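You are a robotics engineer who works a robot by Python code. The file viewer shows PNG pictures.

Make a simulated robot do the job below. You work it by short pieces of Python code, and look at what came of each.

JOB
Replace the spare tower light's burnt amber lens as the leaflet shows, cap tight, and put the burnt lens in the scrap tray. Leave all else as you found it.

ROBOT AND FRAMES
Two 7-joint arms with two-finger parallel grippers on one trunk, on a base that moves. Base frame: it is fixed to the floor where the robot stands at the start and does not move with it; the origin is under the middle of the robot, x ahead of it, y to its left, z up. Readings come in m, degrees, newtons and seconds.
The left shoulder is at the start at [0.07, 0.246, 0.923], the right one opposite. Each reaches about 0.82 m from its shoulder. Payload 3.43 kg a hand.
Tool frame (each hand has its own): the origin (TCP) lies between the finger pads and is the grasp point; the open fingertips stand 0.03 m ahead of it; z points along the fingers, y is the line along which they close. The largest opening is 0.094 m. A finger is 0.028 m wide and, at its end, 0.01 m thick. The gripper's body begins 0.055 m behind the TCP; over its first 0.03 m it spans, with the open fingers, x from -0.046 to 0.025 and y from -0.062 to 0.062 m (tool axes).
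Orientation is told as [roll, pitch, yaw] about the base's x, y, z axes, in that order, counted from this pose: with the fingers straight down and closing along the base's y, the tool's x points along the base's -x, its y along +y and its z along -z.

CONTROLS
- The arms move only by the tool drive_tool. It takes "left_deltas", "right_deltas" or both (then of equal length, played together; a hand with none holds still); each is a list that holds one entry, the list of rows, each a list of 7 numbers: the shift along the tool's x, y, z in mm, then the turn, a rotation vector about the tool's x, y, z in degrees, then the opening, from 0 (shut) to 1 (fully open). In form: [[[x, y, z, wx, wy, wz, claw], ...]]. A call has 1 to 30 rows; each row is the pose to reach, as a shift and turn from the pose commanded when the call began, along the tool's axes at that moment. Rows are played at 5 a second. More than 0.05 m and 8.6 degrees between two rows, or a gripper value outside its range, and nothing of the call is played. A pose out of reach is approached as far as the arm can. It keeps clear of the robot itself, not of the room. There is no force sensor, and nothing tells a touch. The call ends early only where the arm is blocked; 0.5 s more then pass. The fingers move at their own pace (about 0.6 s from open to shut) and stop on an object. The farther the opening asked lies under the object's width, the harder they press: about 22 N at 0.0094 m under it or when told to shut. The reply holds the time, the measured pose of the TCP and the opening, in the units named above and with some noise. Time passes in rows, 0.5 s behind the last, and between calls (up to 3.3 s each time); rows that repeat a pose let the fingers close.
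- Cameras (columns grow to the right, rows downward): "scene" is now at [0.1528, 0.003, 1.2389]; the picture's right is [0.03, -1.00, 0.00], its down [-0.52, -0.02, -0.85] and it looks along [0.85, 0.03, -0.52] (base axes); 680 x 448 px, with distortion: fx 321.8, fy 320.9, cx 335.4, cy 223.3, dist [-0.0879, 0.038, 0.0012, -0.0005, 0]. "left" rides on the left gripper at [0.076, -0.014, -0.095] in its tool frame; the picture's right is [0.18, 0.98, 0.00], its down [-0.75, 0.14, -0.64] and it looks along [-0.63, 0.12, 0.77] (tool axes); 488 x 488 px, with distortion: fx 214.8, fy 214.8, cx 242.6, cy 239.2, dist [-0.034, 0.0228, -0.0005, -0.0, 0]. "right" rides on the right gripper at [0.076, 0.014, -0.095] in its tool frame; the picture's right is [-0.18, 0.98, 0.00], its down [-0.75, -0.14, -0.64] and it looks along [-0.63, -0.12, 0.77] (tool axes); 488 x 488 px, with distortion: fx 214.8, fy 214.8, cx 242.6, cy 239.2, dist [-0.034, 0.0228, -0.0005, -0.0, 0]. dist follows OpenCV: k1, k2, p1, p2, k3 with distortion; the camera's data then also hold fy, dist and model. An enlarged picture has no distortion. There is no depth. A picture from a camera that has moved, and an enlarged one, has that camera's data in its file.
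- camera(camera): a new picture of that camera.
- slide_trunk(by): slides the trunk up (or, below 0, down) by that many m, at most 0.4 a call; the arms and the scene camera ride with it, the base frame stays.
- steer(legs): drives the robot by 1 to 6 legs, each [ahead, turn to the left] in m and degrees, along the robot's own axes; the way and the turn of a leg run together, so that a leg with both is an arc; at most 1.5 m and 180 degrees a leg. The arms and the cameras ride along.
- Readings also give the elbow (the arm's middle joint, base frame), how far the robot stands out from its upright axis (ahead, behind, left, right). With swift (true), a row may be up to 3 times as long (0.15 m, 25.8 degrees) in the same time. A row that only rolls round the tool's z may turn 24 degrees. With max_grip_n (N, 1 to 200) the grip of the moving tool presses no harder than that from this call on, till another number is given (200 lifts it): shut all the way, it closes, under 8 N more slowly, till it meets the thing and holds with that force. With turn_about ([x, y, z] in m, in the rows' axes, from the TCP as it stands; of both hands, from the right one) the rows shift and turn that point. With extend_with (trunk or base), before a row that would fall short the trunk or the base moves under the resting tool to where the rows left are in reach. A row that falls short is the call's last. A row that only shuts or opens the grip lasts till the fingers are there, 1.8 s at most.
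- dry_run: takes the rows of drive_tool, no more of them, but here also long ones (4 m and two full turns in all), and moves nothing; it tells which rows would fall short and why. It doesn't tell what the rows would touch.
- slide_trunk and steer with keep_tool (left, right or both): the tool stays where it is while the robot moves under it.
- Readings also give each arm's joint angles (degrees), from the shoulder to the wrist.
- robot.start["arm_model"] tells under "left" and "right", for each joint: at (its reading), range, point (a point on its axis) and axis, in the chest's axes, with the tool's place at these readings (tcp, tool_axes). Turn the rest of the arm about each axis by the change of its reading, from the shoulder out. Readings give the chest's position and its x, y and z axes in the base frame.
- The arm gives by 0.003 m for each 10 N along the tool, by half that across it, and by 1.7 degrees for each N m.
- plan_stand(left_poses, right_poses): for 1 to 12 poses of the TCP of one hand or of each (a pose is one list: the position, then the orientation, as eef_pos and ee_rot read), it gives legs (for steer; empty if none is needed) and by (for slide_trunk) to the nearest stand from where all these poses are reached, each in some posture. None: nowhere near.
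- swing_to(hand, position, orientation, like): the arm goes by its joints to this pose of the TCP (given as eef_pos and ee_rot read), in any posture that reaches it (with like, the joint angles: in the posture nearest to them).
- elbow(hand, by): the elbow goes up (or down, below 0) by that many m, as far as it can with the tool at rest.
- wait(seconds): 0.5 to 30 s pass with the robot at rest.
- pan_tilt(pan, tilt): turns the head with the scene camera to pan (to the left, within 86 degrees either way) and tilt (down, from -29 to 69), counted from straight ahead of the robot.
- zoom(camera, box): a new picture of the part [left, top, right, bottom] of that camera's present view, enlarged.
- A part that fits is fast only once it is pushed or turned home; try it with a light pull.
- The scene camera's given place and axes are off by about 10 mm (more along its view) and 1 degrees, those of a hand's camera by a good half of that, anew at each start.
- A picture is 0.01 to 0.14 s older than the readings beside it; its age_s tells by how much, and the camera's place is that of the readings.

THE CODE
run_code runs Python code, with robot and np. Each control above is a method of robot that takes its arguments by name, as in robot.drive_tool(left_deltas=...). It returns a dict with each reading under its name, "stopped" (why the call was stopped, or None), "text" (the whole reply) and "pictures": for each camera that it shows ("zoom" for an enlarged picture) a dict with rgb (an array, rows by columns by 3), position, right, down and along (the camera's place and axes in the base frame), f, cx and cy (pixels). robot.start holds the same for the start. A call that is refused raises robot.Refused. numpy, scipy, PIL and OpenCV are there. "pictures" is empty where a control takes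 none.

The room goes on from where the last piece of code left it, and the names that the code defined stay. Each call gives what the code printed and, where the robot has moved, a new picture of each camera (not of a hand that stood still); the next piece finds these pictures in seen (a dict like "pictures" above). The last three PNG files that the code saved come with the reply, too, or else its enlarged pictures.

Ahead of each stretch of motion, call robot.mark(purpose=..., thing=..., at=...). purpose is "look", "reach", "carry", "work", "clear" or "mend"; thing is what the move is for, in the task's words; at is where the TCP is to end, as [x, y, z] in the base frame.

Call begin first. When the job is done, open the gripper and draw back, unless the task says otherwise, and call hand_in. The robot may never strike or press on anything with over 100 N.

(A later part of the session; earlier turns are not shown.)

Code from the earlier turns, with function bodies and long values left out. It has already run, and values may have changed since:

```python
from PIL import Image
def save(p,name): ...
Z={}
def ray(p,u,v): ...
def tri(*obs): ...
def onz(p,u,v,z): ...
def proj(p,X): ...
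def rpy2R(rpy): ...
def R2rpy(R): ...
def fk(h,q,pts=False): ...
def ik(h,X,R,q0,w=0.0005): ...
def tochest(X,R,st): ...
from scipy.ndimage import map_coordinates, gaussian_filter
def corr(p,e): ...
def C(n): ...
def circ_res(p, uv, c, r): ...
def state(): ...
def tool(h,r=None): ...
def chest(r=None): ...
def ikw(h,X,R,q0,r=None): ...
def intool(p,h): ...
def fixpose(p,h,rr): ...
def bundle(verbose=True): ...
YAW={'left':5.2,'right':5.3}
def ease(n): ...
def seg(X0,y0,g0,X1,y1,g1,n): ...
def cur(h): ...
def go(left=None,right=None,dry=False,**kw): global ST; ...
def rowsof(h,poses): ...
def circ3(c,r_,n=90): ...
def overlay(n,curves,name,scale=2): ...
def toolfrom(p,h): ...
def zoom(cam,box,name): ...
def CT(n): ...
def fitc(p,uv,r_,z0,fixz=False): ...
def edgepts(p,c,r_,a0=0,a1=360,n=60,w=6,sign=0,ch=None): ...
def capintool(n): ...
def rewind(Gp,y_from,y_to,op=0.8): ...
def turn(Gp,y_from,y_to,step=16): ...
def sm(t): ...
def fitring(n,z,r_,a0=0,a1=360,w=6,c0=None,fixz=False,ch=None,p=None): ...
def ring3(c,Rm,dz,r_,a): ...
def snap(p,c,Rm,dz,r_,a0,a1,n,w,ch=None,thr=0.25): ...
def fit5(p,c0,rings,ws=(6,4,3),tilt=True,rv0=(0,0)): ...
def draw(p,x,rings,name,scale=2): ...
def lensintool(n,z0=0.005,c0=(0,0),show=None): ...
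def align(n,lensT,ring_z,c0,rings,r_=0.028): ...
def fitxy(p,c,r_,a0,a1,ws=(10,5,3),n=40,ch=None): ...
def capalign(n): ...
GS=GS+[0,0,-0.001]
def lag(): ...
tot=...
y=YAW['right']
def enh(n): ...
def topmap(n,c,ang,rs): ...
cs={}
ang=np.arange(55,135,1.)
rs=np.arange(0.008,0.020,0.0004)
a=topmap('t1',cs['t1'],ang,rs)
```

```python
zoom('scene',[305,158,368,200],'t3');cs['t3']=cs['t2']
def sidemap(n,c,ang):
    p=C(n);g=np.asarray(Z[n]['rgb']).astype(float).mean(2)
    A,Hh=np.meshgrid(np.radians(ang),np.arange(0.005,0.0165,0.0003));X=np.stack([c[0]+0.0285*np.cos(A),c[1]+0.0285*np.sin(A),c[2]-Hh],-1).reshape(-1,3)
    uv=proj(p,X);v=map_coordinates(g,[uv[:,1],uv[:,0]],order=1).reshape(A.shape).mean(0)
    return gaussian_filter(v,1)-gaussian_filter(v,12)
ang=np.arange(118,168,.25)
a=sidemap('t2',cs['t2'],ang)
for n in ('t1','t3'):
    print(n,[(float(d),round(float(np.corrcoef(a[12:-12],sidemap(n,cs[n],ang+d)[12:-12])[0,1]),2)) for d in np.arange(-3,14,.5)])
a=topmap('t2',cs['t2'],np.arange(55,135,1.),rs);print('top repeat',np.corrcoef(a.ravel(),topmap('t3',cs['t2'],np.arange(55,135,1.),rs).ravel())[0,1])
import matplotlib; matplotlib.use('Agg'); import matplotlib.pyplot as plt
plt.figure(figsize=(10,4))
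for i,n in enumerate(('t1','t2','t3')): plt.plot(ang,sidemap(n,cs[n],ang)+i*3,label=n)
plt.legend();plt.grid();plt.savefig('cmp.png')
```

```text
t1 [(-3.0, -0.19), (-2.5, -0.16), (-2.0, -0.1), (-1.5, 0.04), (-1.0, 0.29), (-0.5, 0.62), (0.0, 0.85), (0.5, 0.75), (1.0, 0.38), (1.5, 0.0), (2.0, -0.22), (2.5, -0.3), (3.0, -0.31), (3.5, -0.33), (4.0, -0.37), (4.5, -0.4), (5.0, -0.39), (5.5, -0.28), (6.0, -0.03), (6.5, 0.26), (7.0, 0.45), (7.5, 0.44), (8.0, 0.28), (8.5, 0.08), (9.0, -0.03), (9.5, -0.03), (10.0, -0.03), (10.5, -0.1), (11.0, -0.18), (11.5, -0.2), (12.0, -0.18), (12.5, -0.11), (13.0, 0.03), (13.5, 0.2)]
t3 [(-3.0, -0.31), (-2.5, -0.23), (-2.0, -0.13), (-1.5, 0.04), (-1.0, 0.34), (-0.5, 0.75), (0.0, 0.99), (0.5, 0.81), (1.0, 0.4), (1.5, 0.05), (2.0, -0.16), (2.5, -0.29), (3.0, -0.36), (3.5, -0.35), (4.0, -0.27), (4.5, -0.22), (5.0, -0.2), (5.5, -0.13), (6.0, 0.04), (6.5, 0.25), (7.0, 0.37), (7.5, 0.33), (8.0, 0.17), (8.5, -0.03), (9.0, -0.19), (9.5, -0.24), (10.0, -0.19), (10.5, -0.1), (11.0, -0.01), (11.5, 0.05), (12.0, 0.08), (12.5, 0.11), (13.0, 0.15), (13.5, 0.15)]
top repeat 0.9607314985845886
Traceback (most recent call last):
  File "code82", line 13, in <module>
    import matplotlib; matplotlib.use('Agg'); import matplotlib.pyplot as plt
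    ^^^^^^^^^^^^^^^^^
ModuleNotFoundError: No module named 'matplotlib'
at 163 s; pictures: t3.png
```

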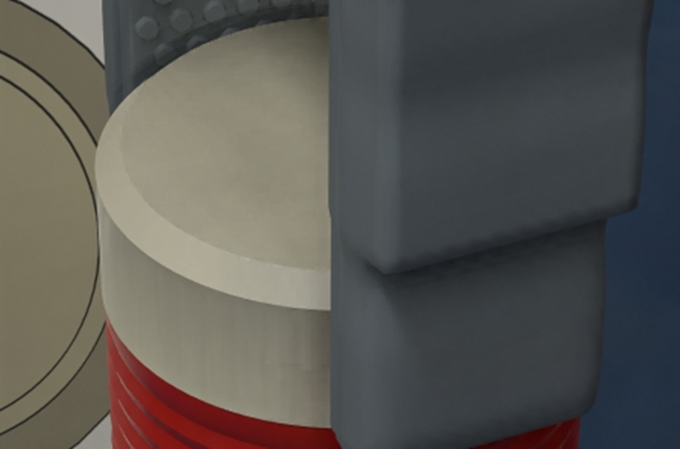

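```python
XR,yr,gr=cur('right')
END=np.array([0.76,-0.24,1.11])
robot.mark(purpose='clear',thing='cap',at=END.tolist())
PR=[(XR,yr,1.0)];n=10
for k in range(1,n+1):
    b=sm((k-2.5)/7.5)
    PR.append((np.r_[XR[:2]+(END[:2]-XR[:2])*b,XR[2]+(END[2]-XR[2])*sm(k/6)],yr+(-20-yr)*b*0.8,1.0))
go(right=PR,dry=True)
r=go(right=PR)
zoom('scene',[285,150,395,305],'fin1')
zoom('scene',[290,150,390,215],'fin2')
zoom('scene',[390,185,540,290],'fin3')
```

```text
every row is in reach
right t 166.1 pos [ 0.7579 -0.2418  1.1107] err mm [-2.1 -1.8  0.7] rot [-0.1, 0.0, -29.1] cmd yaw -29.0 w 0.0939 q [168.1, 34.4, 51.9, 88.2, 22.7, -141.2, 131.2]
at 166 s; pictures: scene, right, fin1.png, fin2.png, fin3.png
```

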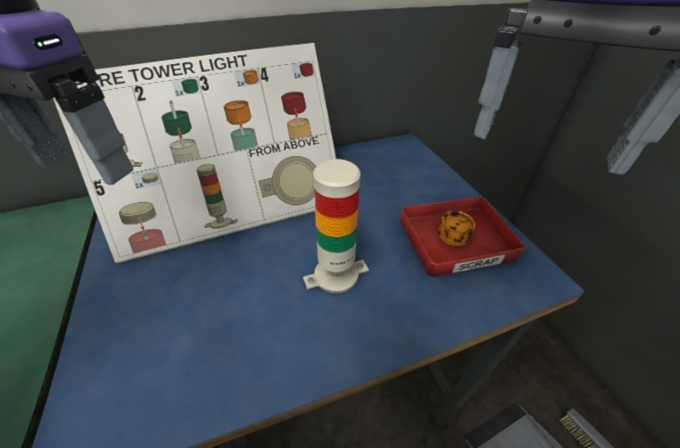

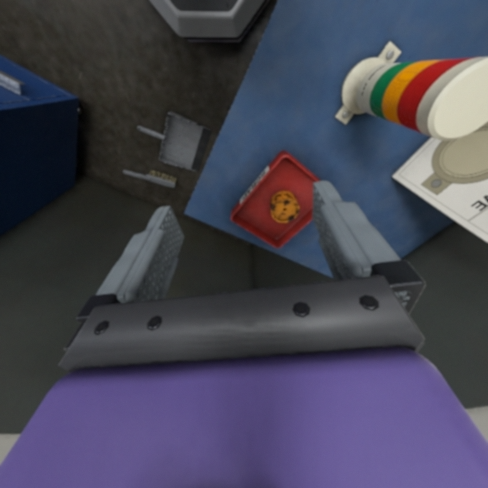

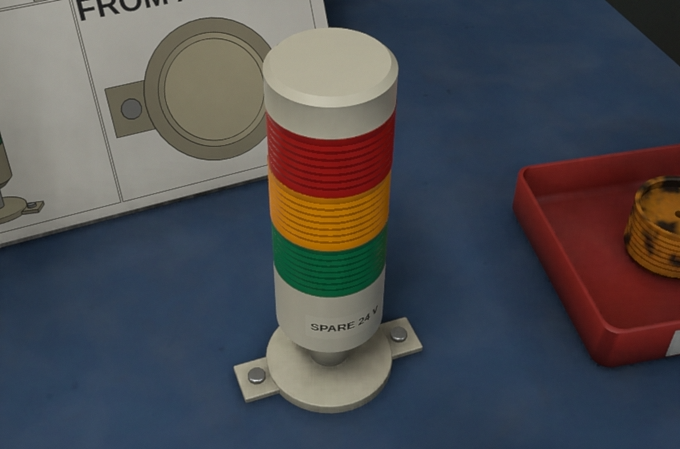

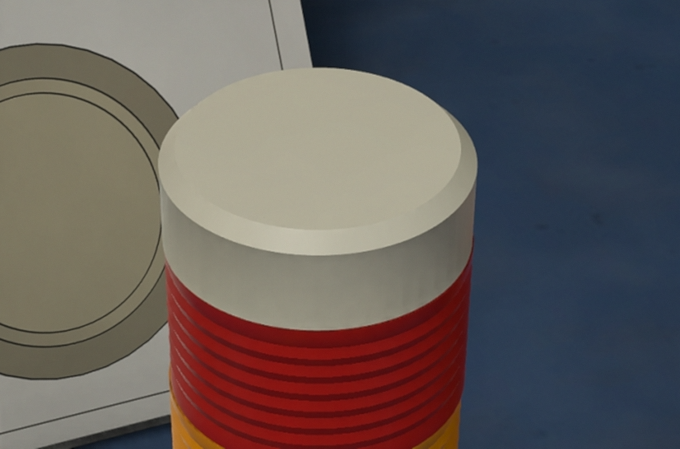

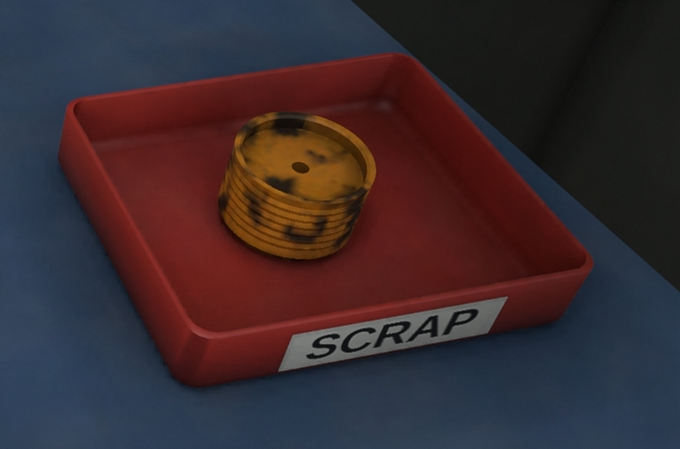

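```python
zoom('scene',[290,150,390,300],'st_end')
for n in ('st','st_end'):
    g=gaussian_filter(np.asarray(Z[n]['rgb']).astype(float)[:,322:338].mean(1),(0.8,0));d=np.linalg.norm(np.gradient(g,axis=0),axis=1)
    out=[]
    for y0 in (28,144,204,259,307,427):
        i=y0-5+np.argmax(d[y0-5:y0+6]);w=d[i-2:i+3];out.append(round(float((w*np.arange(i-2,i+3)).sum()/w.sum()),1))
    print(n,out)
Image.fromarray(np.hstack([np.asarray(Z[n]['rgb'])[:,200:460] for n in('st','st_end')]).astype(np.uint8)).save('cmp.png')
```

```text
st [28.1, 144.0, 203.9, 258.7, 306.7, 426.8]
st_end [27.9, 143.9, 204.7, 259.7, 306.9, 426.7]
at 166 s; pictures: st_end.png, cmp.png
```

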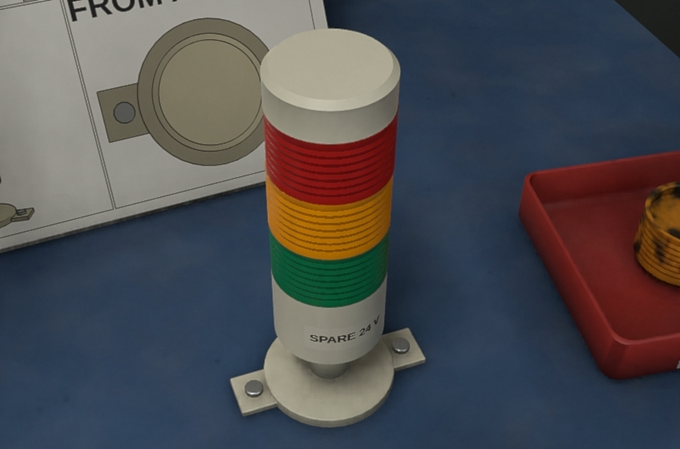

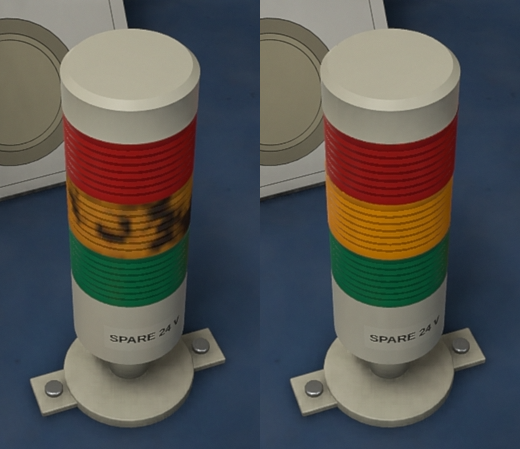

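Request:
hand_in()

```text
Handed in.
```

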